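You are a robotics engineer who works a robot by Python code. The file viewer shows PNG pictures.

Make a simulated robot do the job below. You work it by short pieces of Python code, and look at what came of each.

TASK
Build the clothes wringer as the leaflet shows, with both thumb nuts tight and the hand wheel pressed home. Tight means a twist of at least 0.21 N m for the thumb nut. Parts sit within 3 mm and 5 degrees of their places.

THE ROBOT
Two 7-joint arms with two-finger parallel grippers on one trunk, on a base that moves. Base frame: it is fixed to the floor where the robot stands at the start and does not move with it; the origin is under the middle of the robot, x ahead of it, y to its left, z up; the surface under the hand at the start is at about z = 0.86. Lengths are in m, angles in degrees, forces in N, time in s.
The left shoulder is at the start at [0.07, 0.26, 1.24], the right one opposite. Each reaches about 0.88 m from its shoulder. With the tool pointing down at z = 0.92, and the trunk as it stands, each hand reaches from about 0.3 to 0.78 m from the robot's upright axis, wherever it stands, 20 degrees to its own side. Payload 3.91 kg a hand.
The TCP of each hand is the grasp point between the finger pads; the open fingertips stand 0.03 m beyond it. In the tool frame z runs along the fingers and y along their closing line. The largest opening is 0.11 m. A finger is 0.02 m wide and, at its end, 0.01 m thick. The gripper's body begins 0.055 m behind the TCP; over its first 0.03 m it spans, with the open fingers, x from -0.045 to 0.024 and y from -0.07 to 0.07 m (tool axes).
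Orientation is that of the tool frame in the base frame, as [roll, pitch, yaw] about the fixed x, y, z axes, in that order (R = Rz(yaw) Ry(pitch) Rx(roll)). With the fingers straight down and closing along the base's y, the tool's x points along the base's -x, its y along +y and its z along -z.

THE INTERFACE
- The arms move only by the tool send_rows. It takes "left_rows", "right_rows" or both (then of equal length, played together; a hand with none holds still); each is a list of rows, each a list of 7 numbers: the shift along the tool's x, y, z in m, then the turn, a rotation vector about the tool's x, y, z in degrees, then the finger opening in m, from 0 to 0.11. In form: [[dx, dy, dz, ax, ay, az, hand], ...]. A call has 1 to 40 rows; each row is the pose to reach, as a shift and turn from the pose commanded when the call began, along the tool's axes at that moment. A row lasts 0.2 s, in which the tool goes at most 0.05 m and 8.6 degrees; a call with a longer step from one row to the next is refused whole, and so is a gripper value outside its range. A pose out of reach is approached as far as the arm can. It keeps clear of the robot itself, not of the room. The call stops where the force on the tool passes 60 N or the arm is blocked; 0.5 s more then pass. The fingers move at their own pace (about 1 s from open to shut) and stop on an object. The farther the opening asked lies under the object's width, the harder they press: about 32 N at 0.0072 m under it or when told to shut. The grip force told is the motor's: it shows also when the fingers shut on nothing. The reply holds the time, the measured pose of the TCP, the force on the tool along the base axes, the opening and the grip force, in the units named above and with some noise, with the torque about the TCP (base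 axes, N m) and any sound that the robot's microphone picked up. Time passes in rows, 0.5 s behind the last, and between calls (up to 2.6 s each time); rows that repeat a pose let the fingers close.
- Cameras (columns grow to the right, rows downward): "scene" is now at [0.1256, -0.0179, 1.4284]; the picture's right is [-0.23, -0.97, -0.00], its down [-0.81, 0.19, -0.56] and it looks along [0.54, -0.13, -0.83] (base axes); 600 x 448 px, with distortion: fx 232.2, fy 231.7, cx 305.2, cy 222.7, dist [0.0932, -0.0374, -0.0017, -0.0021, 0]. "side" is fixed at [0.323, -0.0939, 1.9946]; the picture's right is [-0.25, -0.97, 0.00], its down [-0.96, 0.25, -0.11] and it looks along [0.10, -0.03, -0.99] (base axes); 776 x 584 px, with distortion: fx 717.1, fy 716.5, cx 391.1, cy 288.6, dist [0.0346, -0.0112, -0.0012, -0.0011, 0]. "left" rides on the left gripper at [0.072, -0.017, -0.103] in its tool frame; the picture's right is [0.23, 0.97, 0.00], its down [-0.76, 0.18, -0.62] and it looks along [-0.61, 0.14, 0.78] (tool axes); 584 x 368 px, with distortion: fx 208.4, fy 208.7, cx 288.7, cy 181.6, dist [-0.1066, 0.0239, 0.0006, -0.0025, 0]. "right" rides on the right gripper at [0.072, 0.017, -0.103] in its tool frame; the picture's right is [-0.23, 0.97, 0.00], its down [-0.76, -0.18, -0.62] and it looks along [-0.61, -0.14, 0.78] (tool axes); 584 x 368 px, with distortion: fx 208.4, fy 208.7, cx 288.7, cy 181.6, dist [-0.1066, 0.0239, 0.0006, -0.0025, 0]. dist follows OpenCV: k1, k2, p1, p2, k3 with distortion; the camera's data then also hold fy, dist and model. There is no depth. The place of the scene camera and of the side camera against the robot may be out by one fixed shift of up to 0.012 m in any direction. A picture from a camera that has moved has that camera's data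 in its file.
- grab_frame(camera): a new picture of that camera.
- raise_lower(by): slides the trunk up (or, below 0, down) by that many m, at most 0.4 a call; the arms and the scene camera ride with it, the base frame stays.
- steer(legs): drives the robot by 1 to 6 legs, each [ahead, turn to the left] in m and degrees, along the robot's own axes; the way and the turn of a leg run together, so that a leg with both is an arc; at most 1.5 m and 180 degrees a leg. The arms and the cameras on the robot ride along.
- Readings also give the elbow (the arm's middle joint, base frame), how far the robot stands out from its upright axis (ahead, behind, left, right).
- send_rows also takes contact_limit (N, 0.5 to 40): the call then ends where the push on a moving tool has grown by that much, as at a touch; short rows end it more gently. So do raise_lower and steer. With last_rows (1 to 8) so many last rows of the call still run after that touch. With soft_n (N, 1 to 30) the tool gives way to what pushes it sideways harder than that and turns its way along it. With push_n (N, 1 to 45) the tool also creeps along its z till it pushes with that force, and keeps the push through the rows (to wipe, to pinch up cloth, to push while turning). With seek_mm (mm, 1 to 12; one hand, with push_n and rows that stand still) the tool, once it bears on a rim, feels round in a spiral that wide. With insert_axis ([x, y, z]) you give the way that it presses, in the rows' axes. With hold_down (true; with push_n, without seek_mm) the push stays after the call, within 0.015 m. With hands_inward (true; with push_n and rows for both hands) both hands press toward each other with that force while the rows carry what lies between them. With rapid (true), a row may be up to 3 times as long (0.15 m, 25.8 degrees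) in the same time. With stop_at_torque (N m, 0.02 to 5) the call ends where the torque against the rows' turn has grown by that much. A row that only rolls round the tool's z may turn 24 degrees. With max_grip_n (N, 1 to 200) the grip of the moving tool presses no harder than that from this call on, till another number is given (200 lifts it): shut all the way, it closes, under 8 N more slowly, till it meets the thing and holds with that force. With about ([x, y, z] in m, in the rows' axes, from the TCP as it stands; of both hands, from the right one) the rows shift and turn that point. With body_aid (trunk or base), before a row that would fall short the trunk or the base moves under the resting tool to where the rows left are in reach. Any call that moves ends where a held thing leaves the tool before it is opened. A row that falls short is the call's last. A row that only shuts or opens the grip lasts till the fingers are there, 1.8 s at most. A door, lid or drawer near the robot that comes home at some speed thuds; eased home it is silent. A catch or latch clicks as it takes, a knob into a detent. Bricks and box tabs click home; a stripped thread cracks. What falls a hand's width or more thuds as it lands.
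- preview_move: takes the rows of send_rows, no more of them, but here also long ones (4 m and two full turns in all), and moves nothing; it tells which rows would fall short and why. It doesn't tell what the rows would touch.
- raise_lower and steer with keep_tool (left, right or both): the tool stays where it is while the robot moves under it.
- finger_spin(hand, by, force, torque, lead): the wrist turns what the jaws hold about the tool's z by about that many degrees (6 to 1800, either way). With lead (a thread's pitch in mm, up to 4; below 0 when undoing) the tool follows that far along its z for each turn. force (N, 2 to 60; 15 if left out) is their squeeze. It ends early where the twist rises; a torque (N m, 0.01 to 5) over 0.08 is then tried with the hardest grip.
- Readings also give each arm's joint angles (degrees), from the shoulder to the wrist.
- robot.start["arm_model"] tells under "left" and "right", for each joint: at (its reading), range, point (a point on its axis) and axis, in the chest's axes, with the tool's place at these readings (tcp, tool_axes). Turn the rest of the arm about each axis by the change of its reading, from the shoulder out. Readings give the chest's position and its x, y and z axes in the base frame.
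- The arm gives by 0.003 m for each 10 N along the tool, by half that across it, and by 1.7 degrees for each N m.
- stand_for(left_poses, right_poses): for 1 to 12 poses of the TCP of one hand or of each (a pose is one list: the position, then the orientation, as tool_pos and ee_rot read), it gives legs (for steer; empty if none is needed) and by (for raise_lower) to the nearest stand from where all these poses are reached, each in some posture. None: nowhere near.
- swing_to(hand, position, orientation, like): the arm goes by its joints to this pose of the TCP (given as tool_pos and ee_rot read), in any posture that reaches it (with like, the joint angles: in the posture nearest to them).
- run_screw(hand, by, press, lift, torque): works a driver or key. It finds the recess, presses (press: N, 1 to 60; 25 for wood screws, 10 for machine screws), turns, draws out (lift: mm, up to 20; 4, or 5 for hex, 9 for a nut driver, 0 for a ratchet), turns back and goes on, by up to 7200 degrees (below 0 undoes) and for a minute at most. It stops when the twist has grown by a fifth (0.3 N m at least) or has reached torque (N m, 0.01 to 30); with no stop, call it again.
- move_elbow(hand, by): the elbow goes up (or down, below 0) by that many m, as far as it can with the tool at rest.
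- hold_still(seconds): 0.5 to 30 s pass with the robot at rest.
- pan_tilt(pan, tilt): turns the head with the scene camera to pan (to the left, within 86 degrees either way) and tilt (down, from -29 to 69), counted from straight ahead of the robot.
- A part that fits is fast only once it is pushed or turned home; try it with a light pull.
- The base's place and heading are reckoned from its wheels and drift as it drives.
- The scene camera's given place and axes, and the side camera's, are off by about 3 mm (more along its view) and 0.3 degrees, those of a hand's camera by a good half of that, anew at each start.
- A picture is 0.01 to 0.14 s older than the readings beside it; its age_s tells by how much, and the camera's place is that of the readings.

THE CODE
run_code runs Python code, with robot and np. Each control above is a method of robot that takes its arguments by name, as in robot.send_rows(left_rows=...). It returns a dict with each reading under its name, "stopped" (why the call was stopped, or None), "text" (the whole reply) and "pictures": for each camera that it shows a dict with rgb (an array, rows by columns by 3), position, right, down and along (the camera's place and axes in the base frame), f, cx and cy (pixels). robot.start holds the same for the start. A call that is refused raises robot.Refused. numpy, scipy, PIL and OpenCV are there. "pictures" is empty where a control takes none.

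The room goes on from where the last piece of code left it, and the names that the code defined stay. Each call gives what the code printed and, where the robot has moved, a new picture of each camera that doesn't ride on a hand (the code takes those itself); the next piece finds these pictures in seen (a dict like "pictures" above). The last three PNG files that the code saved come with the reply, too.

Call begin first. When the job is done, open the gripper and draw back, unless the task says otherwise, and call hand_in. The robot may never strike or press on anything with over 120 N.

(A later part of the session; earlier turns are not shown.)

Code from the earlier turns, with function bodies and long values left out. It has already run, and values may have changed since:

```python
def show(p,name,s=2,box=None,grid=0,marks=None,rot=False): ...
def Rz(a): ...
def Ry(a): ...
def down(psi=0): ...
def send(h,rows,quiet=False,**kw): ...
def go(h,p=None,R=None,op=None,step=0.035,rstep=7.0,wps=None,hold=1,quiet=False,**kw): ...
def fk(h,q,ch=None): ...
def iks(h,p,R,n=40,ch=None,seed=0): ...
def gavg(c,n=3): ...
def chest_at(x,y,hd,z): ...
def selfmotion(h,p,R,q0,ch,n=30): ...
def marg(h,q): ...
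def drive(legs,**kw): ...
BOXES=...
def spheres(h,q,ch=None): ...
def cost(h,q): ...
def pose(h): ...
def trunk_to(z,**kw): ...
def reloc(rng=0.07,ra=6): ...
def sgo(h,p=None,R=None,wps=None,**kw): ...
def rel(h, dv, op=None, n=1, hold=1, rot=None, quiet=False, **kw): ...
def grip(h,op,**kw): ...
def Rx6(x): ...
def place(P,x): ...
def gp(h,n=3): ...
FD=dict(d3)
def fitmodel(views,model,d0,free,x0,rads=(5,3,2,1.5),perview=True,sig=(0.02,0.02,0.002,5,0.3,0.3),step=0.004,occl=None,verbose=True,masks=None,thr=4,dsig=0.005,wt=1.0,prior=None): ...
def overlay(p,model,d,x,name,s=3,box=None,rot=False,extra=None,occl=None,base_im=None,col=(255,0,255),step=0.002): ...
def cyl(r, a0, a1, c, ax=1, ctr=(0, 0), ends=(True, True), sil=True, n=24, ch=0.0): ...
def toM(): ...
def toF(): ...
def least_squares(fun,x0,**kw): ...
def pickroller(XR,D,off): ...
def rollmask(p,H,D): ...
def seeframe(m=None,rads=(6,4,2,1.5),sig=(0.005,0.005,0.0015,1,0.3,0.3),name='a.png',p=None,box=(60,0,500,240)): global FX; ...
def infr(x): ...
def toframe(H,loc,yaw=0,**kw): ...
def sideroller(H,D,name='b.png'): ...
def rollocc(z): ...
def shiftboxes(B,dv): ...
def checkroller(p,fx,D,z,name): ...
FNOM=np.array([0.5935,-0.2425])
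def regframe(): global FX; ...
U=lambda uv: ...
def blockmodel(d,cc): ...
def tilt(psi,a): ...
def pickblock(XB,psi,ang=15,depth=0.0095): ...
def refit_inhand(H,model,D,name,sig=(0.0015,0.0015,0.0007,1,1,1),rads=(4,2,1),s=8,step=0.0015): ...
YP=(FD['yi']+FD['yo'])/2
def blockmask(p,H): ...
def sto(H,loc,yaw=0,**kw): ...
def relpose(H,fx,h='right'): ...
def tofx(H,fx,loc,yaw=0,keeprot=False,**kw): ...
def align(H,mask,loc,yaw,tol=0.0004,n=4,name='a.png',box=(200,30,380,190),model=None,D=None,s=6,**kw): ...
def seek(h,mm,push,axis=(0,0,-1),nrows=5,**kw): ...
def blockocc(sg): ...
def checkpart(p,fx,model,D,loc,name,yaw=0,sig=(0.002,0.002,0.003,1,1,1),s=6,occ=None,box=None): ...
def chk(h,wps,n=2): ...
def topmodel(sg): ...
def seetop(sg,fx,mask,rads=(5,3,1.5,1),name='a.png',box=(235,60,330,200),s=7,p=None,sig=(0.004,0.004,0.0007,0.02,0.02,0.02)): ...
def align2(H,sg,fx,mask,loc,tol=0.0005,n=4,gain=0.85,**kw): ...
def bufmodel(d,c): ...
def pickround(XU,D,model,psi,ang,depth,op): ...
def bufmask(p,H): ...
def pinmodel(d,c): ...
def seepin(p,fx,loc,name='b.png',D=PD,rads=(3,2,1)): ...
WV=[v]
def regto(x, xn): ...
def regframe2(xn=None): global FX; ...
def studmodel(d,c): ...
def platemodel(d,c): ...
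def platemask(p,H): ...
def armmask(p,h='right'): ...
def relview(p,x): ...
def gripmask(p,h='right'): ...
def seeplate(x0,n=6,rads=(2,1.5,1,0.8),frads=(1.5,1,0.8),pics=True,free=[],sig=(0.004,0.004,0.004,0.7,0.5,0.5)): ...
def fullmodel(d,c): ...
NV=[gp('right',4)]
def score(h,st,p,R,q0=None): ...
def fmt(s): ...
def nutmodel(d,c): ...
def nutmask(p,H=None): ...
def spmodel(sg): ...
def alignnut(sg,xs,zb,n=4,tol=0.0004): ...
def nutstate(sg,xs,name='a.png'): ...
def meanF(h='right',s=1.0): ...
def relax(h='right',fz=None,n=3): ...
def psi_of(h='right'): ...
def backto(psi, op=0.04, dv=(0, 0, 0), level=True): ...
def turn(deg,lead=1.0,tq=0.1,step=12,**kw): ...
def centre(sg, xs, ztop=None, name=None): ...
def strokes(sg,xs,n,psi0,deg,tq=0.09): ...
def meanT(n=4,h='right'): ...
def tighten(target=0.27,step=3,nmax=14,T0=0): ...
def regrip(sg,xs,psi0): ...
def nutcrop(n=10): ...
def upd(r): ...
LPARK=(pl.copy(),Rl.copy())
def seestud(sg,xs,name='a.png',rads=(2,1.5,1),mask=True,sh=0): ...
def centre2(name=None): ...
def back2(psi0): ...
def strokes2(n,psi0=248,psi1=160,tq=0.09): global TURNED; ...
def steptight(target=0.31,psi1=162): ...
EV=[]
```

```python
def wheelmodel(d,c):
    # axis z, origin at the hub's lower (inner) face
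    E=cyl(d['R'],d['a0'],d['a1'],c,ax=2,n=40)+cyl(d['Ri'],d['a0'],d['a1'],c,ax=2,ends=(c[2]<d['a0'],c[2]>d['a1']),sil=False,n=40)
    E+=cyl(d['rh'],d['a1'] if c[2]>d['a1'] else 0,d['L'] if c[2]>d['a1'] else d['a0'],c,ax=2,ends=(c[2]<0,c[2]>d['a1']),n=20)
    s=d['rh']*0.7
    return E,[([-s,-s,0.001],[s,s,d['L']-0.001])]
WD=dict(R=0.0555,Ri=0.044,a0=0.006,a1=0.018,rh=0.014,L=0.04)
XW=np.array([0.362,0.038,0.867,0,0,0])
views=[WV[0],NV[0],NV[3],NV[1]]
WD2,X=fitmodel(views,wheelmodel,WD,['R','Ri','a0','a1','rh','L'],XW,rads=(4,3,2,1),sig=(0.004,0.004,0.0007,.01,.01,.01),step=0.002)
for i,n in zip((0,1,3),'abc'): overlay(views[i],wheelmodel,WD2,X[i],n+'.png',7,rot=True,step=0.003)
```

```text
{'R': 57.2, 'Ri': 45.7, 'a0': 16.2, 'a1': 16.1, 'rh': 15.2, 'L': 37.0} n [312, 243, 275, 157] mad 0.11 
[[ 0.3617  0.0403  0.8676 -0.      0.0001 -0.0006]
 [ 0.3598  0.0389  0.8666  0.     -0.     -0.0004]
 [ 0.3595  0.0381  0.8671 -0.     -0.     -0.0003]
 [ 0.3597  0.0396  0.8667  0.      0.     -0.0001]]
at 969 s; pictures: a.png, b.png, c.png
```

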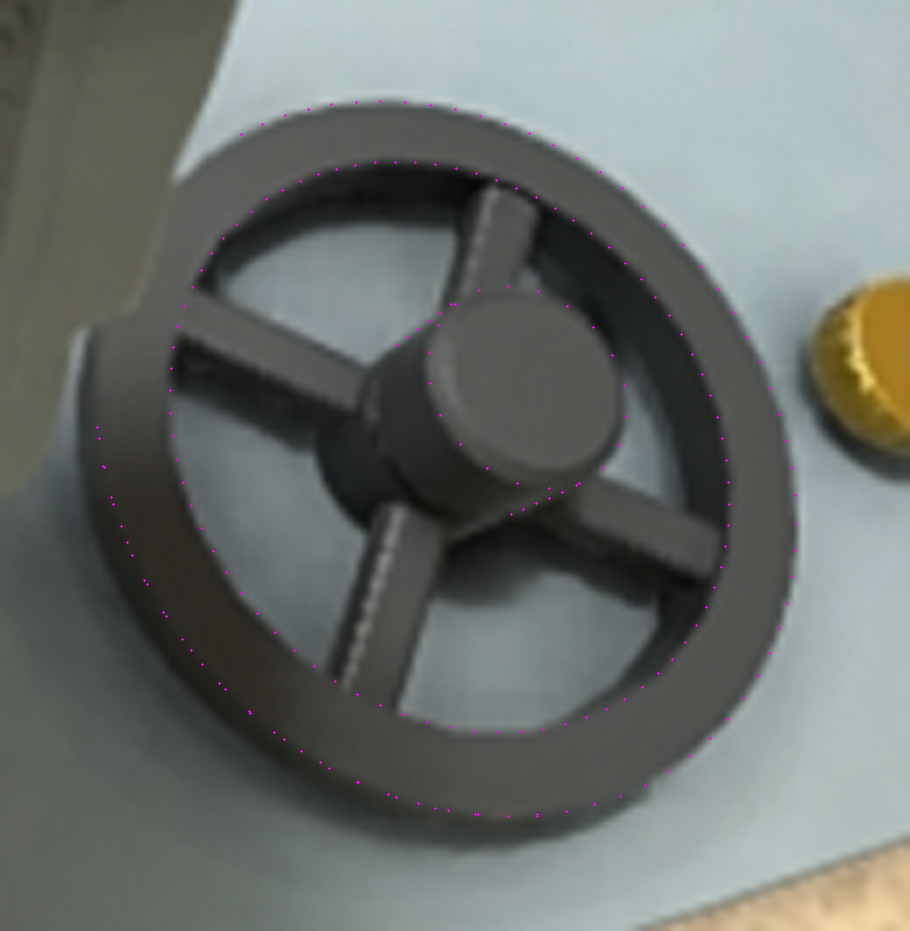

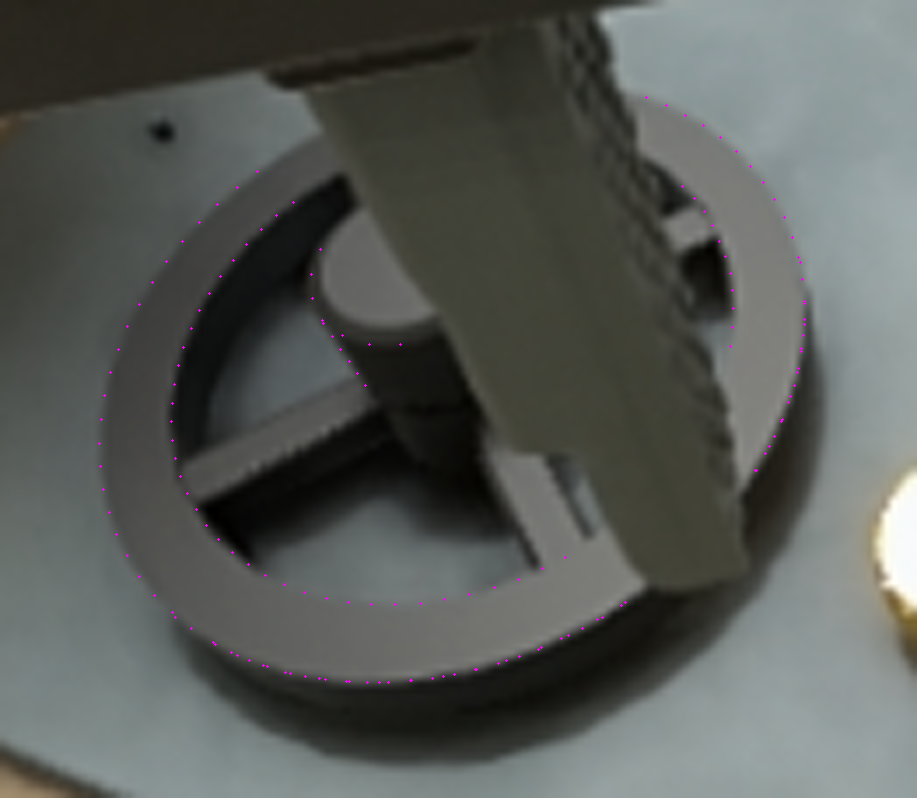

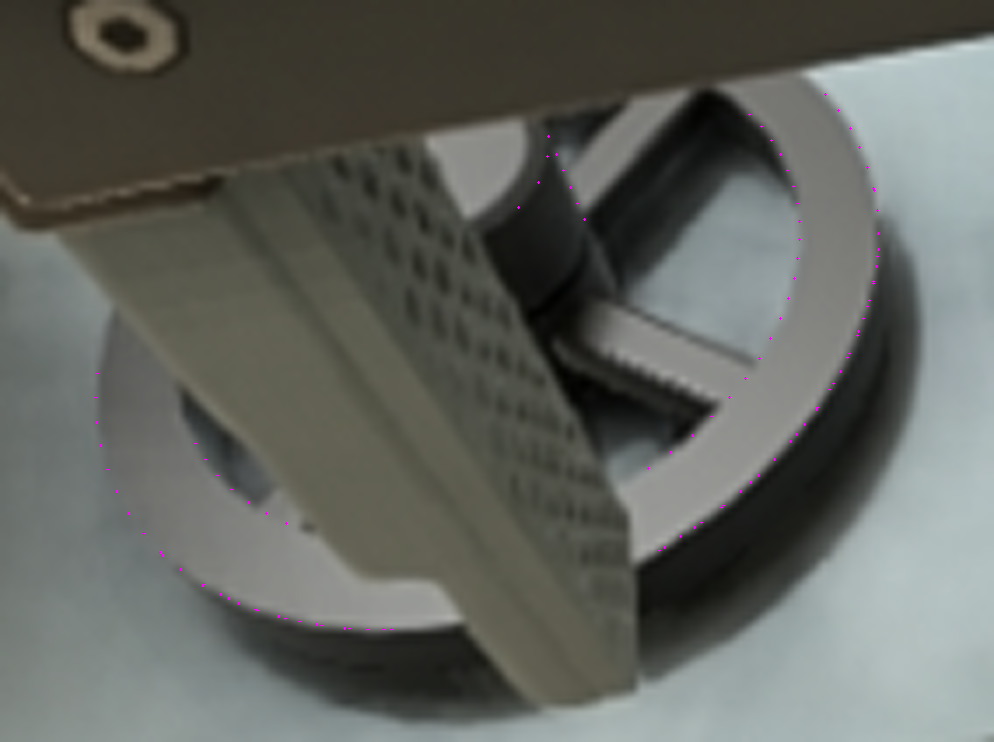

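```python
WD=dict(R=0.057,Ri=0.0457,a0=0.005,a1=0.0165,rh=0.015,L=0.038)
PIV=np.array([0.5935,-0.0715])
def framepose(th,piv=PIV):
    c=piv+Rz(-th)[:2,:2]@(FNOM-piv); return np.r_[c,0.8597,-th,0,0]
def insR(fx,phi):
    # tool x along the frame's +y (camera on the frame side), tool z toward the frame's +x, dipped by phi
    z=np.array([np.cos(np.radians(phi)),0,-np.sin(np.radians(phi))]); x=np.array([0,1.,0]); return Rx6(fx)@np.c_[x,np.cross(z,x),z]
def inspose(fx,phi,yin):
    R=insR(fx,phi); g=place([0,-(yin+0.028),0.0786],fx); return g-0.018*R[:,2],R
def families(h,p,R,ch,n=25):
    out=[]
    for q in iks(h,p,R,n,ch):
        if any(np.abs(sm-q).max(1).min()<14 for _,sm in out): continue
        sm=selfmotion(h,p,R,q,ch,10)
        if sm: out.append((min(sm,key=lambda q:cost(h,q)),np.array(sm)))
    return out
def famrep(h,p,R,st,n=25):
    ch=chest_at(*st)
    for b,sm in families(h,p,R,ch,n):
        els=np.array([fk(h,q,ch)[2][3] for q in sm])
        print('   ',st,'q',np.round(b).astype(int),'m',round(marg(h,b)),'el',np.round(fk(h,b,ch)[2][3],2),'elY range',np.round([els[:,1].min(),els[:,1].max()],2),'n',len(sm))
fx22=framepose(22); print(fx22)
for phi in (10,35):
    p,R=inspose(fx22,phi,0.186); print('phi',phi,p)
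    for st in [(0.09,0.228,-14,1.18),(-0.05,0.2,-14,1.18),(-0.15,0.15,-14,1.1),(-0.05,0.2,-35,1.1)]: famrep('right',p,R,st)
```

```text
[  0.5294  -0.23     0.8597 -22.       0.       0.    ]
phi 10 [ 0.4328 -0.4218  0.9414]
    (0.09, 0.228, -14, 1.18) q [  6  87 -57 118  47 -29 158] m 26 el [ 0.02 -0.41  1.14] elY range [-0.41 -0.24] n 21
    (0.09, 0.228, -14, 1.18) q [ -9  27  39 118 -37 -28 135] m 26 el [ 0.02 -0.22  0.85] elY range [-0.25 -0.15] n 12
    (0.09, 0.228, -14, 1.18) q [  70   -5  104  118   35 -111  -44] m 4 el [ 0.44 -0.12  1.05] elY range [-0.17 -0.12] n 11
    (0.09, 0.228, -14, 1.18) q [  5  87 -56 118  47 -29 158] m 26 el [ 0.02 -0.41  1.14] elY range [-0.42 -0.41] n 21
    (-0.05, 0.2, -14, 1.18) q [ 92  -4 123 104  53 -86 -85] m 19 el [ 0.32 -0.16  1.18] elY range [-0.2  -0.14] n 12
    (-0.05, 0.2, -14, 1.18) q [ 19  63 -37 106  17 -36 151] m 38 el [-0.04 -0.41  1.01] elY range [-0.43 -0.21] n 21
    (-0.05, 0.2, -14, 1.18) q [ 21   3  44 105 -44 -43 103] m 26 el [ 0.1  -0.15  0.84] elY range [-0.15 -0.09] n 14
    (-0.05, 0.2, -14, 1.18) q [ 33  68 -60 106  25 -37 157] m 38 el [-0.03 -0.43  1.05] elY range [-0.44 -0.43] n 12
    (-0.15, 0.15, -14, 1.1) q [  98   56 -127  102   17  -51 -170] m 20 el [ 0.01 -0.47  1.11] elY range [-0.47 -0.45] n 5
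    (-0.15, 0.15, -14, 1.1) q [109 -14 139 102   9 -66 -55] m 8 el [ 0.22 -0.14  1.2 ] elY range [-0.17 -0.1 ] n 7
    (-0.15, 0.15, -14, 1.1) q [ 28  14  11 102 -15 -51 107] m 37 el [ 0.03 -0.26  0.79] elY range [-0.26 -0.08] n 12
    (-0.15, 0.15, -14, 1.1) q [ 35  45 -29 102  -1 -48 143] m 42 el [-0.03 -0.41  0.89] elY range [-0.47 -0.2 ] n 21
    (-0.05, 0.2, -35, 1.1) q [111 -20 145  93  28 -62 -77] m 2 el [ 0.21 -0.16  1.2 ] elY range [-0.16 -0.15] n 2
    (-0.05, 0.2, -35, 1.1) q [  94   39 -121   94   15  -40 -170] m 26 el [-0.01 -0.41  1.11] elY range [-0.41 -0.39] n 6
    (-0.05, 0.2, -35, 1.1) q [ 48  34 -42  94  -9 -39 146] m 50 el [-0.04 -0.36  0.9 ] elY range [-0.41 -0.32] n 11
    (-0.05, 0.2, -35, 1.1) q [ 48  34 -43  94  -9 -39 146] m 50 el [-0.04 -0.36  0.9 ] elY range [-0.36 -0.11] n 17
phi 35 [ 0.4356 -0.4229  0.9486]
    (0.09, 0.228, -14, 1.18) q [ -18  107  -21  121    3  -32 -161] m 23 el [ 0.06 -0.41  1.26] elY range [-0.41 -0.33] n 11
    (0.09, 0.228, -14, 1.18) q [ 123   32  136  119   64  -38 -146] m 11 el [ 0.31 -0.32  1.33] elY range [-0.35 -0.29] n 7
    (0.09, 0.228, -14, 1.18) q [ -36   81   27  121  -30  -34 -170] m 23 el [-0.   -0.4   1.12] elY range [-0.41 -0.4 ] n 6
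    (0.09, 0.228, -14, 1.18) q [  21   95  -45  121  -14  -33 -166] m 23 el [ 0.02 -0.41  1.2 ] elY range [-0.41 -0.41] n 21
    (0.09, 0.228, -14, 1.18) q [  72   93  -91  121  -19  -33 -167] m 23 el [ 0.01 -0.41  1.18] elY range [-0.41 -0.41] n 11
    (0.09, 0.228, -14, 1.18) q [  36    0   52  120   39 -107    8] m 8 el [ 0.32 -0.12  0.88] elY range [-0.17 -0.09] n 21
    (-0.05, 0.2, -14, 1.18) q [104  -3 121 104  58 -48 -90] m 20 el [ 0.32 -0.16  1.25] elY range [-0.24 -0.12] n 11
    (-0.05, 0.2, -14, 1.18) q [ 27  41   7 102 -66 -54 170] m 18 el [ 0.04 -0.35  0.94] elY range [-0.35 -0.27] n 7
    (-0.05, 0.2, -14, 1.18) q [ -56  126   17  107   -4  -34 -139] m 10 el [ 0.08 -0.41  1.28] elY range [-0.43 -0.35] n 9
    (-0.05, 0.2, -14, 1.18) q [  54   69  -57  105  -38  -40 -165] m 39 el [ 0.   -0.44  1.1 ] elY range [-0.44 -0.43] n 11
    (-0.05, 0.2, -14, 1.18) q [  73   71  -83  106  -32  -38 -160] m 38 el [ 0.01 -0.44  1.14] elY range [-0.44 -0.43] n 11
    (-0.05, 0.2, -14, 1.18) q [ 43  -7  41 105  38 -86  15] m 16 el [ 0.23 -0.11  0.92] elY range [-0.16 -0.1 ] n 21
    (-0.05, 0.2, -14, 1.18) q [ 43  -7  41 105  39 -86  14] m 16 el [ 0.23 -0.11  0.92] elY range [-0.13 -0.1 ] n 12
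    (-0.15, 0.15, -14, 1.1) q [112 -15 124  95  42 -33 -69] m 8 el [ 0.21 -0.13  1.23] elY range [-0.19 -0.1 ] n 10
    (-0.15, 0.15, -14, 1.1) q [ -59  136   37   97  -27  -27 -127] m 7 el [ 0.05 -0.42  1.23] elY range [-0.44 -0.39] n 6
    (-0.15, 0.15, -14, 1.1) q [  85   55  -80   94  -52  -39 -150] m 32 el [ 0.02 -0.46  1.09] elY range [-0.46 -0.42] n 12
    (-0.15, 0.15, -14, 1.1) q [  84   55  -77   94  -52  -39 -151] m 32 el [ 0.02 -0.46  1.08] elY range [-0.46 -0.42] n 15
    (-0.15, 0.15, -14, 1.1) q [ 45   5  26  96 -40 -85 110] m 28 el [ 0.12 -0.24  0.85] elY range [-0.31 -0.21] n 21
    (-0.15, 0.15, -14, 1.1) q [ 44   2  16  97  19 -85  60] m 25 el [ 0.13 -0.21  0.85] elY range [-0.21 -0.1 ] n 21
    (-0.05, 0.2, -35, 1.1) q [116 -21 139  87  40 -27 -77] m 2 el [ 0.2  -0.15  1.24] elY range [-0.16 -0.15] n 2
    (-0.05, 0.2, -35, 1.1) q [  84   37  -77   86  -47  -32 -163] m 37 el [ 0.   -0.4   1.07] elY range [-0.4  -0.38] n 12
    (-0.05, 0.2, -35, 1.1) q [ 50   0  14  84 -57 -77 125] m 23 el [ 0.11 -0.24  0.88] elY range [-0.24 -0.14] n 21
    (-0.05, 0.2, -35, 1.1) q [ 60  24 -26  82 -64 -52 170] m 20 el [ 0.04 -0.35  0.95] elY range [-0.35 -0.22] n 12
at 969 s; pictures: none, as the robot has not moved
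```

```python
def boxd(P,lo,hi): return np.linalg.norm(np.maximum(0,np.maximum(np.array(lo)-P,P-np.array(hi))),axis=-1)
def armclear(h,q,ch,fx=None):
    S=spheres(h,q,ch)[:8]; C=np.array([c for c,r in S]); rr=np.array([r for c,r in S]); out={}
    for k in ('wall','table','shelf'): out[k]=float((boxd(C,*BOXES[k])-rr).min())
    if fx is not None:
        L=(C-fx[:3])@Rx6(fx); out['frame']=float((boxd(L,[-0.041,-0.143,0],[0.041,0.143,0.215])-rr).min())
    return out
def fullrange(h,p,R,ch,q0,n=40):
    return np.array(selfmotion(h,p,R,q0,ch,n))
def standrep(h,p,R,st,q0,fx=None,n=25):
    ch=chest_at(*st); sm=fullrange(h,p,R,ch,q0,n)
    if len(sm)==0: return None
    b=min(sm,key=lambda q:cost(h,q)); cs=[armclear(h,q,ch,fx) for q in sm]; cb=armclear(h,b,ch,fx)
    return 'q %s m %d el %s best %s worst %s j7 %s'%(np.round(b).astype(int),marg(h,b),np.round(fk(h,b,ch)[2][3],2),{k:round(v,3) for k,v in cb.items()},{k:round(min(c[k] for c in cs),3) for k in cb},np.round([sm[:,6].min(),sm[:,6].max()]))
p,R=inspose(fx22,25,0.186)
for st in [(-0.05,0.30,-14,1.2),(-0.1,0.32,-25,1.2),(-0.1,0.32,-14,1.3),(0.0,0.36,-25,1.25),(0.05,0.40,-30,1.25),(-0.15,0.28,-14,1.25),(-0.2,0.25,-14,1.25),(0.0,0.32,-30,1.3)]:
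    print(st); 
    for q0 in ([40,60,-50,80,0,-40,170],[70,70,-90,80,0,-40,-165],[110,20,130,80,50,-50,-110]): print('    ',standrep('right',p,R,st,q0,fx22))
```

```text
(-0.05, 0.3, -14, 1.2)
     q [ 27  66 -30  90 -18 -25 167] m 54 el [-0.03 -0.32  1.06] best {'wall': 0.053, 'table': 0.082, 'shelf': 0.509, 'frame': 0.053} worst {'wall': 0.053, 'table': 0.002, 'shelf': 0.488, 'frame': 0.053} j7 [ 59. 170.]
     q [  86   73 -115   90    3  -23 -170] m 31 el [ 0.   -0.35  1.18] best {'wall': 0.053, 'table': 0.082, 'shelf': 0.509, 'frame': 0.053} worst {'wall': 0.053, 'table': 0.082, 'shelf': 0.509, 'frame': 0.053} j7 [-170. -161.]
     q [ 57  -3  83  89 -27 -76  38] m 19 el [ 0.26 -0.06  1.  ] best {'wall': 0.053, 'table': 0.061, 'shelf': 0.45, 'frame': 0.053} worst {'wall': 0.053, 'table': 0.061, 'shelf': 0.28, 'frame': 0.053} j7 [-111.   38.]
(-0.1, 0.32, -25, 1.2)
     q [ 53  41 -40  63 -24 -21 151] m 60 el [-0.02 -0.26  1.04] best {'wall': 0.053, 'table': 0.082, 'shelf': 0.509, 'frame': 0.053} worst {'wall': 0.053, 'table': 0.073, 'shelf': 0.492, 'frame': 0.053} j7 [ 27. 170.]
     q [  81   47 -105   65   -4  -14 -170] m 41 el [-0.   -0.29  1.15] best {'wall': 0.053, 'table': 0.082, 'shelf': 0.509, 'frame': 0.053} worst {'wall': 0.053, 'table': 0.082, 'shelf': 0.508, 'frame': 0.053} j7 [-170. -144.]
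     q [ 50   1  45  63 -23 -53  63] m 24 el [ 0.12 -0.1   0.97] best {'wall': 0.053, 'table': 0.074, 'shelf': 0.509, 'frame': 0.053} worst {'wall': 0.053, 'table': 0.074, 'shelf': 0.373, 'frame': 0.053} j7 [-82.  63.]
(-0.1, 0.32, -14, 1.3)
     q [ 30  48 -24  64 -14 -15 145] m 62 el [-0.01 -0.25  1.09] best {'wall': 0.053, 'table': 0.082, 'shelf': 0.509, 'frame': 0.053} worst {'wall': 0.053, 'table': 0.082, 'shelf': 0.476, 'frame': 0.053} j7 [ 43. 170.]
     q [  66   58 -105   64   11  -14 -170] m 41 el [ 0.03 -0.3   1.2 ] best {'wall': 0.053, 'table': 0.082, 'shelf': 0.509, 'frame': 0.053} worst {'wall': 0.053, 'table': 0.082, 'shelf': 0.492, 'frame': 0.053} j7 [-170. -147.]
     q [ 39  11  57  61 -33 -44  67] m 33 el [ 0.12 -0.1   1.02] best {'wall': 0.053, 'table': 0.082, 'shelf': 0.509, 'frame': 0.053} worst {'wall': 0.053, 'table': 0.082, 'shelf': 0.324, 'frame': 0.053} j7 [-83.  67.]
(0.0, 0.36, -25, 1.25)
     q [ 39  51 -35  70 -21 -13 151] m 63 el [-0.   -0.24  1.07] best {'wall': 0.053, 'table': 0.082, 'shelf': 0.509, 'frame': 0.053} worst {'wall': 0.053, 'table': 0.067, 'shelf': 0.466, 'frame': 0.053} j7 [ 47. 170.]
     q [  78   57 -115   70    9  -10 -170] m 32 el [ 0.02 -0.27  1.19] best {'wall': 0.053, 'table': 0.082, 'shelf': 0.509, 'frame': 0.053} worst {'wall': 0.053, 'table': 0.082, 'shelf': 0.501, 'frame': 0.053} j7 [-170. -154.]
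     q [ 51   1  72  68 -34 -63  47] m 24 el [ 0.21 -0.06  1.02] best {'wall': 0.053, 'table': 0.073, 'shelf': 0.468, 'frame': 0.053} worst {'wall': 0.053, 'table': 0.073, 'shelf': 0.307, 'frame': 0.053} j7 [-98.  47.]
(0.05, 0.4, -30, 1.25)
     q [ 44  48 -37  61 -24  -5 147] m 59 el [ 0.02 -0.2   1.08] best {'wall': 0.053, 'table': 0.082, 'shelf': 0.509, 'frame': 0.053} worst {'wall': 0.053, 'table': 0.072, 'shelf': 0.453, 'frame': 0.053} j7 [ 44. 170.]
     q [  78   54 -115   63    9   -1 -170] m 31 el [ 0.04 -0.23  1.19] best {'wall': 0.053, 'table': 0.082, 'shelf': 0.507, 'frame': 0.053} worst {'wall': 0.053, 'table': 0.082, 'shelf': 0.482, 'frame': 0.053} j7 [-170. -153.]
     q [ 53   5  71  59 -34 -62  45] m 27 el [ 0.21 -0.06  1.03] best {'wall': 0.053, 'table': 0.075, 'shelf': 0.455, 'frame': 0.053} worst {'wall': 0.053, 'table': 0.075, 'shelf': 0.318, 'frame': 0.053} j7 [-97.  45.]
(-0.15, 0.28, -14, 1.25)
     q [ 37  46 -28  69 -17 -25 148] m 66 el [-0.03 -0.29  1.05] best {'wall': 0.053, 'table': 0.082, 'shelf': 0.509, 'frame': 0.053} worst {'wall': 0.053, 'table': 0.077, 'shelf': 0.498, 'frame': 0.053} j7 [ 34. 170.]
     q [  73   56 -103   70    2  -21 -170] m 44 el [ 0.   -0.33  1.17] best {'wall': 0.053, 'table': 0.082, 'shelf': 0.509, 'frame': 0.053} worst {'wall': 0.053, 'table': 0.082, 'shelf': 0.509, 'frame': 0.053} j7 [-170. -145.]
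     q [ 41   6  47  68 -24 -48  70] m 29 el [ 0.09 -0.12  0.98] best {'wall': 0.053, 'table': 0.077, 'shelf': 0.509, 'frame': 0.053} worst {'wall': 0.053, 'table': 0.077, 'shelf': 0.348, 'frame': 0.053} j7 [-80.  70.]
(-0.2, 0.25, -14, 1.25)
     q [ 45  40 -36  62 -14 -26 147] m 60 el [-0.03 -0.3   1.05] best {'wall': 0.053, 'table': 0.082, 'shelf': 0.509, 'frame': 0.053} worst {'wall': 0.053, 'table': 0.082, 'shelf': 0.491, 'frame': 0.053} j7 [ 25. 170.]
     q [  72   48  -99   63   -1  -21 -170] m 47 el [-0.   -0.34  1.16] best {'wall': 0.053, 'table': 0.082, 'shelf': 0.509, 'frame': 0.053} worst {'wall': 0.053, 'table': 0.082, 'shelf': 0.506, 'frame': 0.053} j7 [-170. -139.]
     q [ 41   9  31  62 -17 -41  79] m 32 el [ 0.04 -0.16  0.99] best {'wall': 0.053, 'table': 0.082, 'shelf': 0.509, 'frame': 0.053} worst {'wall': 0.053, 'table': 0.082, 'shelf': 0.389, 'frame': 0.053} j7 [-70.  79.]
(0.0, 0.32, -30, 1.3)
     q [ 38  40 -35  67 -17 -15 143] m 62 el [-0.01 -0.24  1.08] best {'wall': 0.053, 'table': 0.082, 'shelf': 0.509, 'frame': 0.053} worst {'wall': 0.053, 'table': 0.079, 'shelf': 0.452, 'frame': 0.053} j7 [ 39. 170.]
     q [  73   47 -116   67   13  -14 -170] m 30 el [ 0.03 -0.29  1.21] best {'wall': 0.053, 'table': 0.082, 'shelf': 0.509, 'frame': 0.053} worst {'wall': 0.053, 'table': 0.082, 'shelf': 0.493, 'frame': 0.053} j7 [-170. -152.]
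     q [ 42  -2  56  64 -35 -50  58] m 20 el [ 0.16 -0.08  1.03] best {'wall': 0.053, 'table': 0.079, 'shelf': 0.498, 'frame': 0.053} worst {'wall': 0.053, 'table': 0.079, 'shelf': 0.306, 'frame': 0.053} j7 [-89.  58.]
at 969 s; pictures: none, as the robot has not moved
```

```python
def postpose(fx,sg,ang,zl=0.052,depth=0.009):
    # fingertip centre 'depth' inside the post's front face, tool tilted 'ang' from the vertical toward +x
    R=Rx6(fx)@tilt(180,ang); tip=place([-FD['pw']+depth,sg*YP,zl],fx); return tip-0.03*R[:,2],R
for st in [(0.09,0.228,-14,1.18),(0.09,0.228,-14,1.25),(0.0,0.30,-20,1.2),(0.0,0.36,-25,1.25),(0.05,0.30,-20,1.2)]:
    print(st)
    for ang in (45,65):
        for th in (0,22):
            fx_=framepose(th); p,R=postpose(fx_,-1,ang)
            for q0 in ([115,30,-120,80,-60,0,-70],[40,50,-35,60,-20,-10,-120]): print('   ',ang,th,standrep('right',p,R,st,q0,fx_))
```

```text
: 0.067} worst {'wall': -0.008, 'table': -0.037, 'shelf': 0.471, 'frame': 0.067} j7 [-132.  -91.]
    65 22 q [   8   84  -53  134   32  -51 -114] m 9 el [ 0.03 -0.41  1.12] best {'wall': 0.002, 'table': 0.061, 'shelf': 0.472, 'frame': 0.067} worst {'wall': -0.006, 'table': 0.061, 'shelf': 0.472, 'frame': 0.067} j7 [-114. -111.]
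    65 22 q [   7   84  -52  134   32  -51 -114] m 9 el [ 0.03 -0.41  1.12] best {'wall': 0.002, 'table': 0.061, 'shelf': 0.472, 'frame': 0.067} worst {'wall': -0.006, 'table': 0.037, 'shelf': 0.472, 'frame': 0.067} j7 [-114. -108.]
(0.09, 0.228, -14, 1.25)
    45 0 q [ 43  71 -54  99 -36 -17 -95] m 44 el [ 0.12 -0.41  1.15] best {'wall': 0.005, 'table': 0.101, 'shelf': 0.422, 'frame': 0.039} worst {'wall': -0.004, 'table': 0.058, 'shelf': 0.413, 'frame': 0.039} j7 [-119.  -78.]
    45 0 q [ 45  71 -57  99 -35 -17 -94] m 44 el [ 0.12 -0.41  1.16] best {'wall': 0.004, 'table': 0.101, 'shelf': 0.421, 'frame': 0.039} worst {'wall': -0.004, 'table': 0.055, 'shelf': 0.413, 'frame': 0.039} j7 [-120.  -78.]
    45 22 q [ 24  80 -47 127 -32 -48 -69] m 17 el [ 0.06 -0.41  1.18] best {'wall': 0.001, 'table': 0.101, 'shelf': 0.427, 'frame': 0.039} worst {'wall': -0.008, 'table': 0.101, 'shelf': 0.424, 'frame': 0.039} j7 [-76. -65.]
    45 22 q [ 23  80 -46 127 -33 -48 -69] m 17 el [ 0.06 -0.41  1.18] best {'wall': 0.001, 'table': 0.101, 'shelf': 0.427, 'frame': 0.039} worst {'wall': -0.008, 'table': 0.101, 'shelf': 0.424, 'frame': 0.039} j7 [-76. -65.]
    65 0 q [  16   70  -39  100   -4  -11 -110] m 43 el [ 0.07 -0.39  1.11] best {'wall': 0.019, 'table': 0.061, 'shelf': 0.445, 'frame': 0.067} worst {'wall': -0.003, 'table': 0.061, 'shelf': 0.434, 'frame': 0.067} j7 [-136.  -91.]
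    65 0 q [  17   70  -41  100   -3  -11 -110] m 43 el [ 0.07 -0.4   1.12] best {'wall': 0.017, 'table': 0.061, 'shelf': 0.445, 'frame': 0.067} worst {'wall': -0.003, 'table': -0.016, 'shelf': 0.434, 'frame': 0.067} j7 [-153.  -91.]
    65 22 q [   3   75  -54  125   40  -44 -123] m 18 el [ 0.03 -0.4   1.13] best {'wall': 0.018, 'table': 0.061, 'shelf': 0.445, 'frame': 0.067} worst {'wall': -0.001, 'table': 0.061, 'shelf': 0.445, 'frame': 0.067} j7 [-133. -118.]
    65 22 q [   0   74  -50  126   39  -44 -123] m 18 el [ 0.03 -0.39  1.13] best {'wall': 0.019, 'table': 0.061, 'shelf': 0.445, 'frame': 0.067} worst {'wall': -0.001, 'table': -0.022, 'shelf': 0.445, 'frame': 0.067} j7 [-144. -118.]
(0.0, 0.3, -20, 1.2)
    45 0 q [  74   50  -75   63  -43   -1 -103] m 40 el [ 0.13 -0.31  1.14] best {'wall': 0.052, 'table': 0.101, 'shelf': 0.407, 'frame': 0.039} worst {'wall': 0.024, 'table': 0.072, 'shelf': 0.4, 'frame': 0.039} j7 [-162.  -66.]
    45 0 q [  73   50  -73   63  -45   -2 -104] m 39 el [ 0.13 -0.31  1.13] best {'wall': 0.051, 'table': 0.101, 'shelf': 0.408, 'frame': 0.039} worst {'wall': 0.024, 'table': 0.066, 'shelf': 0.401, 'frame': 0.039} j7 [-170.  -66.]
    45 22 q [ 65  65 -70 102 -47 -34 -69] m 36 el [ 0.03 -0.34  1.13] best {'wall': 0.075, 'table': 0.101, 'shelf': 0.421, 'frame': 0.039} worst {'wall': 0.071, 'table': 0.101, 'shelf': 0.407, 'frame': 0.039} j7 [-92. -51.]
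    45 22 q [ 67  65 -73 102 -46 -33 -69] m 37 el [ 0.03 -0.34  1.14] best {'wall': 0.074, 'table': 0.101, 'shelf': 0.421, 'frame': 0.039} worst {'wall': 0.071, 'table': 0.101, 'shelf': 0.407, 'frame': 0.039} j7 [-92. -51.]
    65 0 q [  49   53  -49   71  -26   -1 -116] m 58 el [ 0.07 -0.31  1.05] best {'wall': 0.052, 'table': 0.061, 'shelf': 0.49, 'frame': 0.067} worst {'wall': 0.04, 'table': 0.037, 'shelf': 0.473, 'frame': 0.067} j7 [-165.  -70.]
    65 0 q [  47   51  -43   71  -28   -3 -119] m 55 el [ 0.07 -0.3   1.04] best {'wall': 0.051, 'table': 0.061, 'shelf': 0.49, 'frame': 0.067} worst {'wall': 0.039, 'table': 0.03, 'shelf': 0.473, 'frame': 0.067} j7 [-170.  -71.]
    65 22 q [  21   60  -30  108  -13  -40 -107] m 36 el [-0.04 -0.3   1.02] best {'wall': 0.112, 'table': 0.061, 'shelf': 0.49, 'frame': 0.067} worst {'wall': 0.069, 'table': 0.061, 'shelf': 0.49, 'frame': 0.067} j7 [-138.  -78.]
    65 22 q [  21   60  -30  108  -13  -40 -107] m 36 el [-0.04 -0.3   1.02] best {'wall': 0.112, 'table': 0.061, 'shelf': 0.49, 'frame': 0.067} worst {'wall': 0.069, 'table': -0.033, 'shelf': 0.49, 'frame': 0.067} j7 [-170.  -78.]
(0.0, 0.36, -25, 1.25)
    45 0 q [  79   31 -102   27  -28   27 -101] m 24 el [ 0.18 -0.2   1.18] best {'wall': 0.061, 'table': 0.101, 'shelf': 0.381, 'frame': 0.039} worst {'wall': 0.061, 'table': 0.101, 'shelf': 0.358, 'frame': 0.039} j7 [-117.  -59.]
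    45 0 q [  79   31  -99   25  -31   26 -104] m 23 el [ 0.19 -0.2   1.18] best {'wall': 0.061, 'table': 0.101, 'shelf': 0.38, 'frame': 0.039} worst {'wall': 0.061, 'table': 0.101, 'shelf': 0.358, 'frame': 0.039} j7 [-117.  -59.]
    45 22 q [ 58  55 -63  83 -40 -27 -89] m 44 el [ 0.02 -0.26  1.13] best {'wall': 0.132, 'table': 0.101, 'shelf': 0.427, 'frame': 0.039} worst {'wall': 0.121, 'table': 0.08, 'shelf': 0.408, 'frame': 0.039} j7 [-148.  -55.]
    45 22 q [ 56  55 -60  83 -41 -27 -90] m 43 el [ 0.02 -0.26  1.13] best {'wall': 0.131, 'table': 0.101, 'shelf': 0.427, 'frame': 0.039} worst {'wall': 0.121, 'table': 0.051, 'shelf': 0.408, 'frame': 0.039} j7 [-170.  -55.]
    65 0 q [  61   38  -63   37  -23   20 -124] m 34 el [ 0.12 -0.22  1.11] best {'wall': 0.061, 'table': 0.061, 'shelf': 0.467, 'frame': 0.067} worst {'wall': 0.055, 'table': 0.061, 'shelf': 0.441, 'frame': 0.067} j7 [-170.  -53.]
    65 0 q [  61   38  -64   37  -23   20 -123] m 34 el [ 0.12 -0.22  1.11] best {'wall': 0.061, 'table': 0.061, 'shelf': 0.467, 'frame': 0.067} worst {'wall': 0.055, 'table': 0.061, 'shelf': 0.441, 'frame': 0.067} j7 [-170.  -53.]
    65 22 q [  26   49  -29   89  -15  -27 -120] m 55 el [-0.04 -0.21  1.03] best {'wall': 0.147, 'table': 0.061, 'shelf': 0.49, 'frame': 0.067} worst {'wall': 0.139, 'table': 0.061, 'shelf': 0.49, 'frame': 0.067} j7 [-160.  -72.]
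    65 22 q [  26   48  -29   89  -15  -27 -120] m 55 el [-0.04 -0.21  1.03] best {'wall': 0.147, 'table': 0.061, 'shelf': 0.49, 'frame': 0.067} worst {'wall': 0.139, 'table': 0.058, 'shelf': 0.49, 'frame': 0.067} j7 [-170.  -72.]
(0.05, 0.3, -20, 1.2)
    45 0 q [  68   58  -69   75  -45   -5 -102] m 39 el [ 0.12 -0.33  1.13] best {'wall': 0.048, 'table': 0.101, 'shelf': 0.411, 'frame': 0.039} worst {'wall': 0.016, 'table': 0.061, 'shelf': 0.403, 'frame': 0.039} j7 [-141.  -71.]
    45 0 q [  69   58  -69   75  -44   -5 -101] m 39 el [ 0.12 -0.33  1.13] best {'wall': 0.048, 'table': 0.101, 'shelf': 0.41, 'frame': 0.039} worst {'wall': 0.016, 'table': 0.061, 'shelf': 0.403, 'frame': 0.039} j7 [-141.  -71.]
    45 22 q [ 59  72 -65 110 -46 -34 -69] m 33 el [ 0.03 -0.34  1.14] best {'wall': 0.071, 'table': 0.101, 'shelf': 0.421, 'frame': 0.039} worst {'wall': 0.066, 'table': 0.101, 'shelf': 0.411, 'frame': 0.039} j7 [-83. -57.]
    45 22 q [ 59  72 -65 110 -46 -34 -69] m 33 el [ 0.03 -0.34  1.14] best {'wall': 0.071, 'table': 0.101, 'shelf': 0.421, 'frame': 0.039} worst {'wall': 0.066, 'table': 0.101, 'shelf': 0.411, 'frame': 0.039} j7 [-83. -57.]
    65 0 q [  41   59  -44   81  -24   -3 -114] m 59 el [ 0.07 -0.32  1.06] best {'wall': 0.051, 'table': 0.061, 'shelf': 0.49, 'frame': 0.067} worst {'wall': 0.036, 'table': 0.022, 'shelf': 0.476, 'frame': 0.067} j7 [-153.  -78.]
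    65 0 q [  39   58  -40   81  -26   -3 -115] m 57 el [ 0.07 -0.31  1.05] best {'wall': 0.05, 'table': 0.061, 'shelf': 0.49, 'frame': 0.067} worst {'wall': 0.036, 'table': 0.001, 'shelf': 0.476, 'frame': 0.067} j7 [-170.  -78.]
    65 22 q [  18   71  -39  115   -3  -39 -103] m 29 el [-0.03 -0.32  1.07] best {'wall': 0.092, 'table': 0.061, 'shelf': 0.49, 'frame': 0.067} worst {'wall': 0.065, 'table': 0.061, 'shelf': 0.49, 'frame': 0.067} j7 [-125.  -88.]
    65 22 q [  18   71  -40  115   -2  -39 -102] m 29 el [-0.03 -0.32  1.07] best {'wall': 0.091, 'table': 0.061, 'shelf': 0.49, 'frame': 0.067} worst {'wall': 0.065, 'table': -0.03, 'shelf': 0.49, 'frame': 0.067} j7 [-145.  -88.]
at 969 s; pictures: none, as the robot has not moved
```

```python
STW=(0.0,0.34,-23,1.24)
def pickR(yaw=0,dip=0): 
    z=np.array([1.,0,0]); x=np.array([0,0,-1.]); return Rz(yaw)@Ry(dip)@np.c_[x,np.cross(z,x),z]
for W in ([0.27,0.135,0.867],[0.27,-0.12,0.86]):
    W=np.array(W); print('spot',W)
    for psi in (90,130): print('  place',psi,fmt(score('right',(-0.12,0.28,-14,1.2),W+[0,0,0.05],down(psi))))
    for s in (0.2,0.28,0.36):
        st=(STW[0]-s*np.cos(np.radians(23)),STW[1]+s*np.sin(np.radians(23)),-23,1.2)
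        R=pickR(); print('  ',np.round(st,2),standrep('right',W+[0,0,0.028]-0.018*R[:,2],R,st,[30,30,0,90,0,-20,60]))
for ang in (55,62):
    for th in (0,12,24):
        fx_=framepose(th); p,R=postpose(fx_,-1,ang); print(ang,th,standrep('right',p,R,STW,[50,45,-50,60,-25,0,-115],fx_))
```

```text
spot [0.27  0.135 0.867]
  place 90 q [ 107    3 -117  115  -59    5   96] m 25 el [ 0.24 -0.07  1.3 ] elwall 0.317 shelf 0.279 0.276
  place 130 q [ 106    3 -115  115  -61    5   56] m 23 el [ 0.24 -0.07  1.29] elwall 0.317 shelf 0.281 0.276
   [ -0.18   0.42 -23.     1.2 ] q [  9  24 -54 116  31 -21  12] m 27 el [-0.21  0.    0.85] best {'wall': 0.415, 'table': 0.034, 'shelf': 0.629} worst {'wall': 0.325, 'table': 0.034, 'shelf': 0.629} j7 [-7. 24.]
   [ -0.26   0.45 -23.     1.2 ] q [ 21  24 -56 104  28 -21  24] m 39 el [-0.21  0.01  0.87] best {'wall': 0.42, 'table': 0.034, 'shelf': 0.629} worst {'wall': 0.347, 'table': 0.034, 'shelf': 0.629} j7 [-10.  51.]
   [ -0.33   0.48 -23.     1.2 ] q [ 32  21 -58  89  23 -17  34] m 44 el [-0.23  0.03  0.9 ] best {'wall': 0.442, 'table': 0.034, 'shelf': 0.629} worst {'wall': 0.385, 'table': 0.034, 'shelf': 0.629} j7 [-16.  80.]
spot [ 0.27 -0.12  0.86]
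  place 90 q [ 105   40 -119  114  -68    3   57] m 16 el [ 0.12 -0.28  1.26] elwall 0.121 shelf 0.331 0.328
  place 130 q [ 107   39 -124  114  -64    3   18] m 20 el [ 0.12 -0.27  1.28] elwall 0.121 shelf 0.332 0.328
   [ -0.18   0.42 -23.     1.2 ] q [ 16  49 -41  98  14   0  48] m 46 el [-0.24 -0.13  0.95] best {'wall': 0.279, 'table': 0.031, 'shelf': 0.636} worst {'wall': 0.217, 'table': 0.031, 'shelf': 0.636} j7 [ 1. 77.]
   [ -0.26   0.45 -23.     1.2 ] q [ 25  39 -36  82   2   5  46] m 62 el [-0.24 -0.08  0.94] best {'wall': 0.311, 'table': 0.031, 'shelf': 0.636} worst {'wall': 0.266, 'table': 0.031, 'shelf': 0.636} j7 [-24.  94.]
   [ -0.33   0.48 -23.     1.2 ] q [ 39  32 -42  60   0  14  47] m 55 el [-0.23 -0.04  0.96] best {'wall': 0.313, 'table': 0.031, 'shelf': 0.636} worst {'wall': 0.287, 'table': 0.031, 'shelf': 0.636} j7 [-66. 113.]
55 0 q [  64   43  -63   48  -34    7 -119] m 45 el [ 0.12 -0.25  1.12] best {'wall': 0.061, 'table': 0.082, 'shelf': 0.439, 'frame': 0.055} worst {'wall': 0.045, 'table': 0.082, 'shelf': 0.422, 'frame': 0.055} j7 [-170.  -63.]
55 12 q [  48   53  -49   77  -31  -17 -108] m 53 el [ 0.03 -0.27  1.09] best {'wall': 0.098, 'table': 0.082, 'shelf': 0.457, 'frame': 0.055} worst {'wall': 0.091, 'table': 0.052, 'shelf': 0.45, 'frame': 0.055} j7 [-170.  -66.]
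55 24 q [ 38  59 -45  97 -26 -37 -96] m 47 el [-0.02 -0.27  1.08] best {'wall': 0.141, 'table': 0.082, 'shelf': 0.458, 'frame': 0.055} worst {'wall': 0.113, 'table': 0.025, 'shelf': 0.454, 'frame': 0.055} j7 [-170.  -63.]
62 0 q [  57   44  -55   50  -29    9 -124] m 48 el [ 0.1  -0.25  1.1 ] best {'wall': 0.061, 'table': 0.068, 'shelf': 0.468, 'frame': 0.064} worst {'wall': 0.048, 'table': 0.067, 'shelf': 0.438, 'frame': 0.064} j7 [-170.  -62.]
62 12 q [  39   52  -41   78  -23  -15 -115] m 61 el [ 0.01 -0.26  1.06] best {'wall': 0.105, 'table': 0.067, 'shelf': 0.48, 'frame': 0.064} worst {'wall': 0.102, 'table': 0.054, 'shelf': 0.48, 'frame': 0.064} j7 [-170.  -69.]
62 24 q [  25   55  -33   98  -15  -36 -110] m 45 el [-0.04 -0.25  1.04] best {'wall': 0.155, 'table': 0.067, 'shelf': 0.48, 'frame': 0.064} worst {'wall': 0.113, 'table': 0.039, 'shelf': 0.48, 'frame': 0.064} j7 [-170.  -71.]
at 969 s; pictures: none, as the robot has not moved
```

```python
r=sgo('right',wps=[([0.54,-0.28,1.135],down(175)),([0.50,-0.2,1.135],down(150))],op=0.05)
r=trunk_to(1.275,keep_tool='both')
r=sgo('left',*LPARK)
r=trunk_to(1.21,keep_tool='both')
r=sgo('right',[0.45,-0.04,1.06],down(90))
SREF=gavg('side',8)
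drive([[-0.21,0]]); reloc(0.028,3)
XW=np.array([0.360,0.039,0.867,0,0,0])
r=sgo('right',XW[:3]+[0,0,0.038+0.03+0.03],down(100),op=0.05,hold=3)
v=gp('right',4); d,X=fitmodel([v],wheelmodel,WD,[],XW,rads=(6,4,2,1),sig=(0.005,0.005,0.0007,.01,.01,.01),step=0.002); XW=X[0]*[1,1,1,0,0,0]
overlay(v,wheelmodel,WD,XW,'a.png',7,rot=True,step=0.003);
```

```text
[r] p=[ 0.4972 -0.1998  1.1342] z=[-0.001 -0.005 -1.   ] x=[ 0.864 -0.504  0.002] F=[-0.1 -0.   0. ] T=[-0.    0.01 -0.03] op=0.0502 gf=0.0 el=[ 0.31 -0.33  1.45] q=[ 117   41 -118  109  -74   16   -9]   
chest z 1.2756 None
[l] p=[0.5519 0.5428 1.0382] z=[-0.     0.003 -1.   ] x=[0.995 0.103 0.   ] F=[-0.2  0.4  0. ] T=[ 0.01 -0.02 -0.01] op=0.11 gf=0.1 el=[0.45 0.75 1.37] q=[ 129   64 -136  132  -73    5   -8]   
chest z 1.2074 None
[r] p=[ 0.4511 -0.0401  1.0607] z=[ 0. -0. -1.] x=[-0.001 -1.     0.   ] F=[-0.8  0.1  0.6] T=[-0.    0.01  0.  ] op=0.0502 gf=0.0 el=[ 0.34 -0.24  1.4 ] q=[ 125   25 -113  127  -65   21   86]   
base [ -0.1168   0.2794 -14.7782] out [0.481, 0.284, 0.668, 0.466] None
[l] p=[0.3518 0.5948 1.0386] z=[-0.     0.003 -1.   ] x=[0.995 0.098 0.   ] F=[0.4 1.2 0.2] T=[ 0.01  0.   -0.01] op=0.11 gf=0.1 el=[0.23 0.8  1.34] q=[ 140   64 -134  132  -79   16   -8]   
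[r] p=[0.2493 0.01   1.0604] z=[-0.005  0.004 -1.   ] x=[-0.007 -1.    -0.003] F=[-0.4  0.5  0.7] T=[0.01 0.02 0.  ] op=0.0502 gf=0.1 el=[ 0.14 -0.19  1.4 ] q=[ 125   25 -113  127  -65   21   86]   
mat fit [ 8.7 -6.8] -0.27 n [40, 40, 40, 40] res [0.7, 0.7, 0.7, 0.7]
base now [ -0.1234   0.2778 -14.5065]
[r] p=[0.3593 0.0417 0.9665] z=[ 0.001 -0.003 -1.   ] x=[ 0.174 -0.985  0.003] F=[-0.5 -0.  -0.4] T=[-0.01 -0.01 -0.01] op=0.0502 gf=0.0 el=[ 0.22 -0.12  1.33] q=[ 111   11 -121   99  -61   17   62]   
{} n [282] mad 0.17 [[ 0.3591  0.0402  0.8676 -0.     -0.     -0.0002]]
at 982 s; pictures: scene, side, a.png
```

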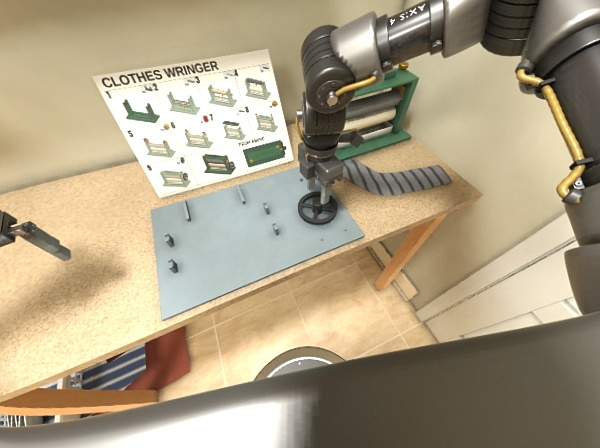

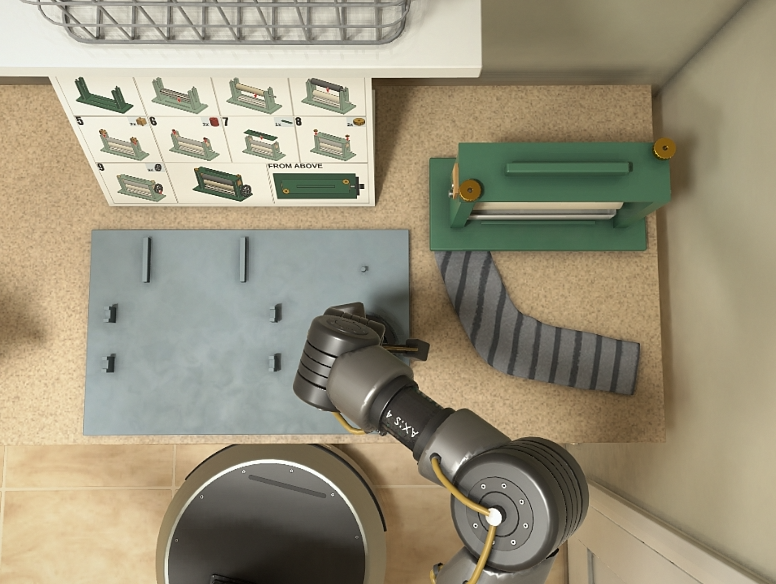

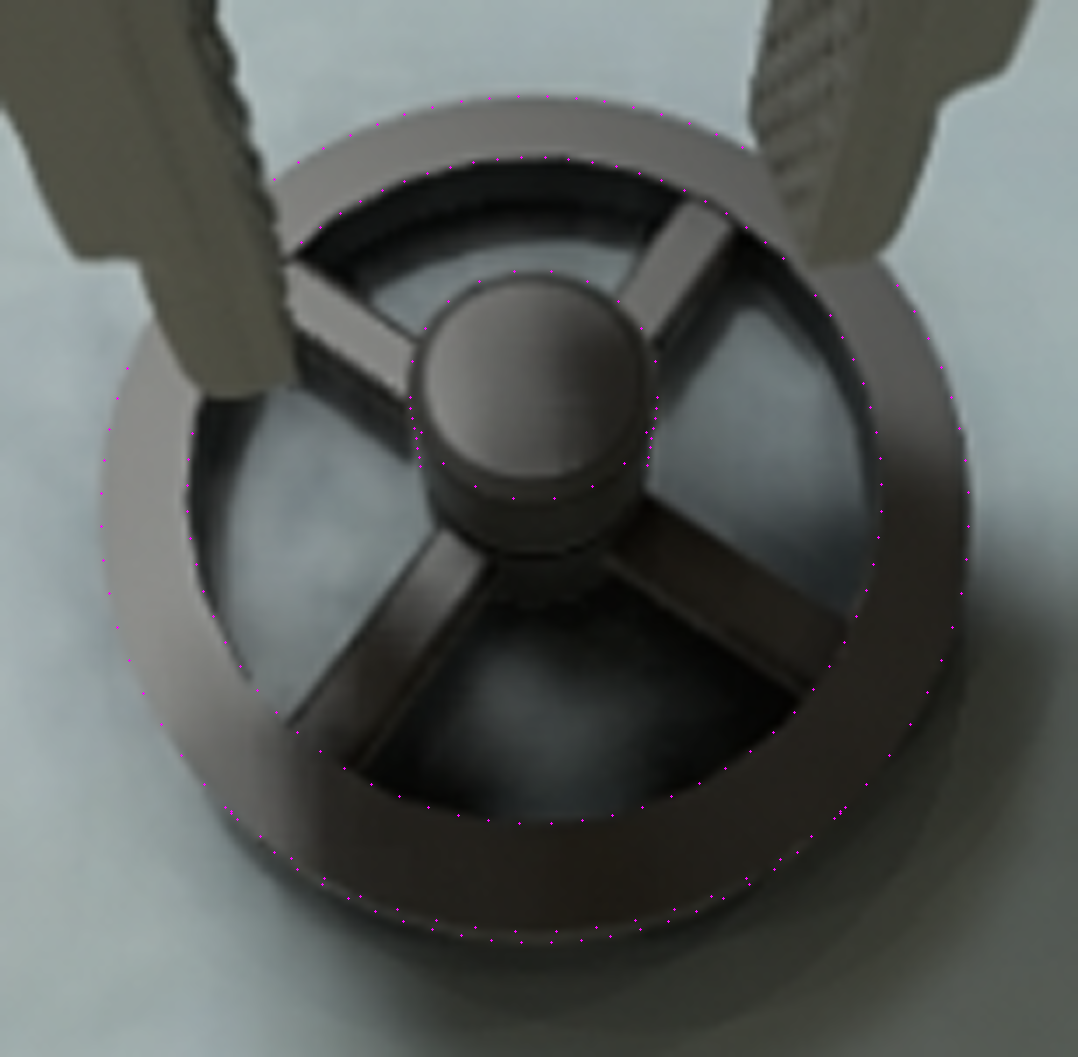

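```python
uv=np.array([[0,0]]); 
r=go('right',XW[:3]+[0,0,0.0195+0.03],down(100),hold=3,contact_limit=5); assert not r['stopped']
v=gp('right',4); d,X=fitmodel([v],wheelmodel,WD,[],XW,rads=(3,2,1),sig=(0.003,0.003,0.0007,.01,.01,.01),step=0.002); XW=X[0]*[1,1,1,0,0,0]
grip('right',0.0,max_grip_n=200); t,R=pose('right'); HW0=(R.T@(XW[:3]-t),R.T); print(HW0[0])
r=rel('right',[0,0,0.035],n=8,hold=2); print('weight',meanF())
WSP=np.array([0.268,-0.108,0.8597])
r=sgo('right',WSP+[0,0,0.0495+0.035],down(145),step=0.02,hold=2)
v=gp('right',3); show(v,'a.png',2)
```

```text
[r] p=[0.3593 0.0377 0.9143] z=[ 0.001 -0.003 -1.   ] x=[ 0.174 -0.985  0.003] F=[0.1 1.4 1. ] T=[-0.01  0.03 -0.01] op=0.0502 gf=0.1 el=[ 0.23 -0.12  1.29] q=[ 106   11 -123   97  -59   12   61]   
{} n [269] mad 0.15 [[ 0.3588  0.0382  0.867   0.     -0.0002 -0.0003]]
[r] p=[0.3598 0.0376 0.9143] z=[-0.001  0.005 -1.   ] x=[ 0.175 -0.985 -0.005] F=[-0.1 -0.1 -0.1] T=[ 0.02 -0.05 -0.01] op=0.0294 gf=32.1 el=[ 0.23 -0.12  1.29] q=[ 105   11 -122   97  -59   12   60]   
[-0.0005  0.0009  0.0473]
[r] p=[0.3593 0.0392 0.9488] z=[-0.003  0.005 -1.   ] x=[ 0.175 -0.985 -0.005] F=[ 0.7 -0.4 -1.5] T=[-0.02 -0.01 -0.03] op=0.0294 gf=31.7 el=[ 0.22 -0.13  1.31] q=[ 109   12 -120   98  -61   15   61]   
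weight [-0.1116 -0.2461 -1.37  ]
[r] p=[ 0.2691 -0.1071  0.9451] z=[ 0.001 -0.001 -1.   ] x=[ 0.818 -0.575  0.002] F=[ 0.8 -0.2 -1. ] T=[-0.    0.01  0.02] op=0.0294 gf=31.9 el=[ 0.12 -0.27  1.31] q=[ 112   37 -126  116  -63    7    6]
at 991 s; pictures: scene, side, a.png
```

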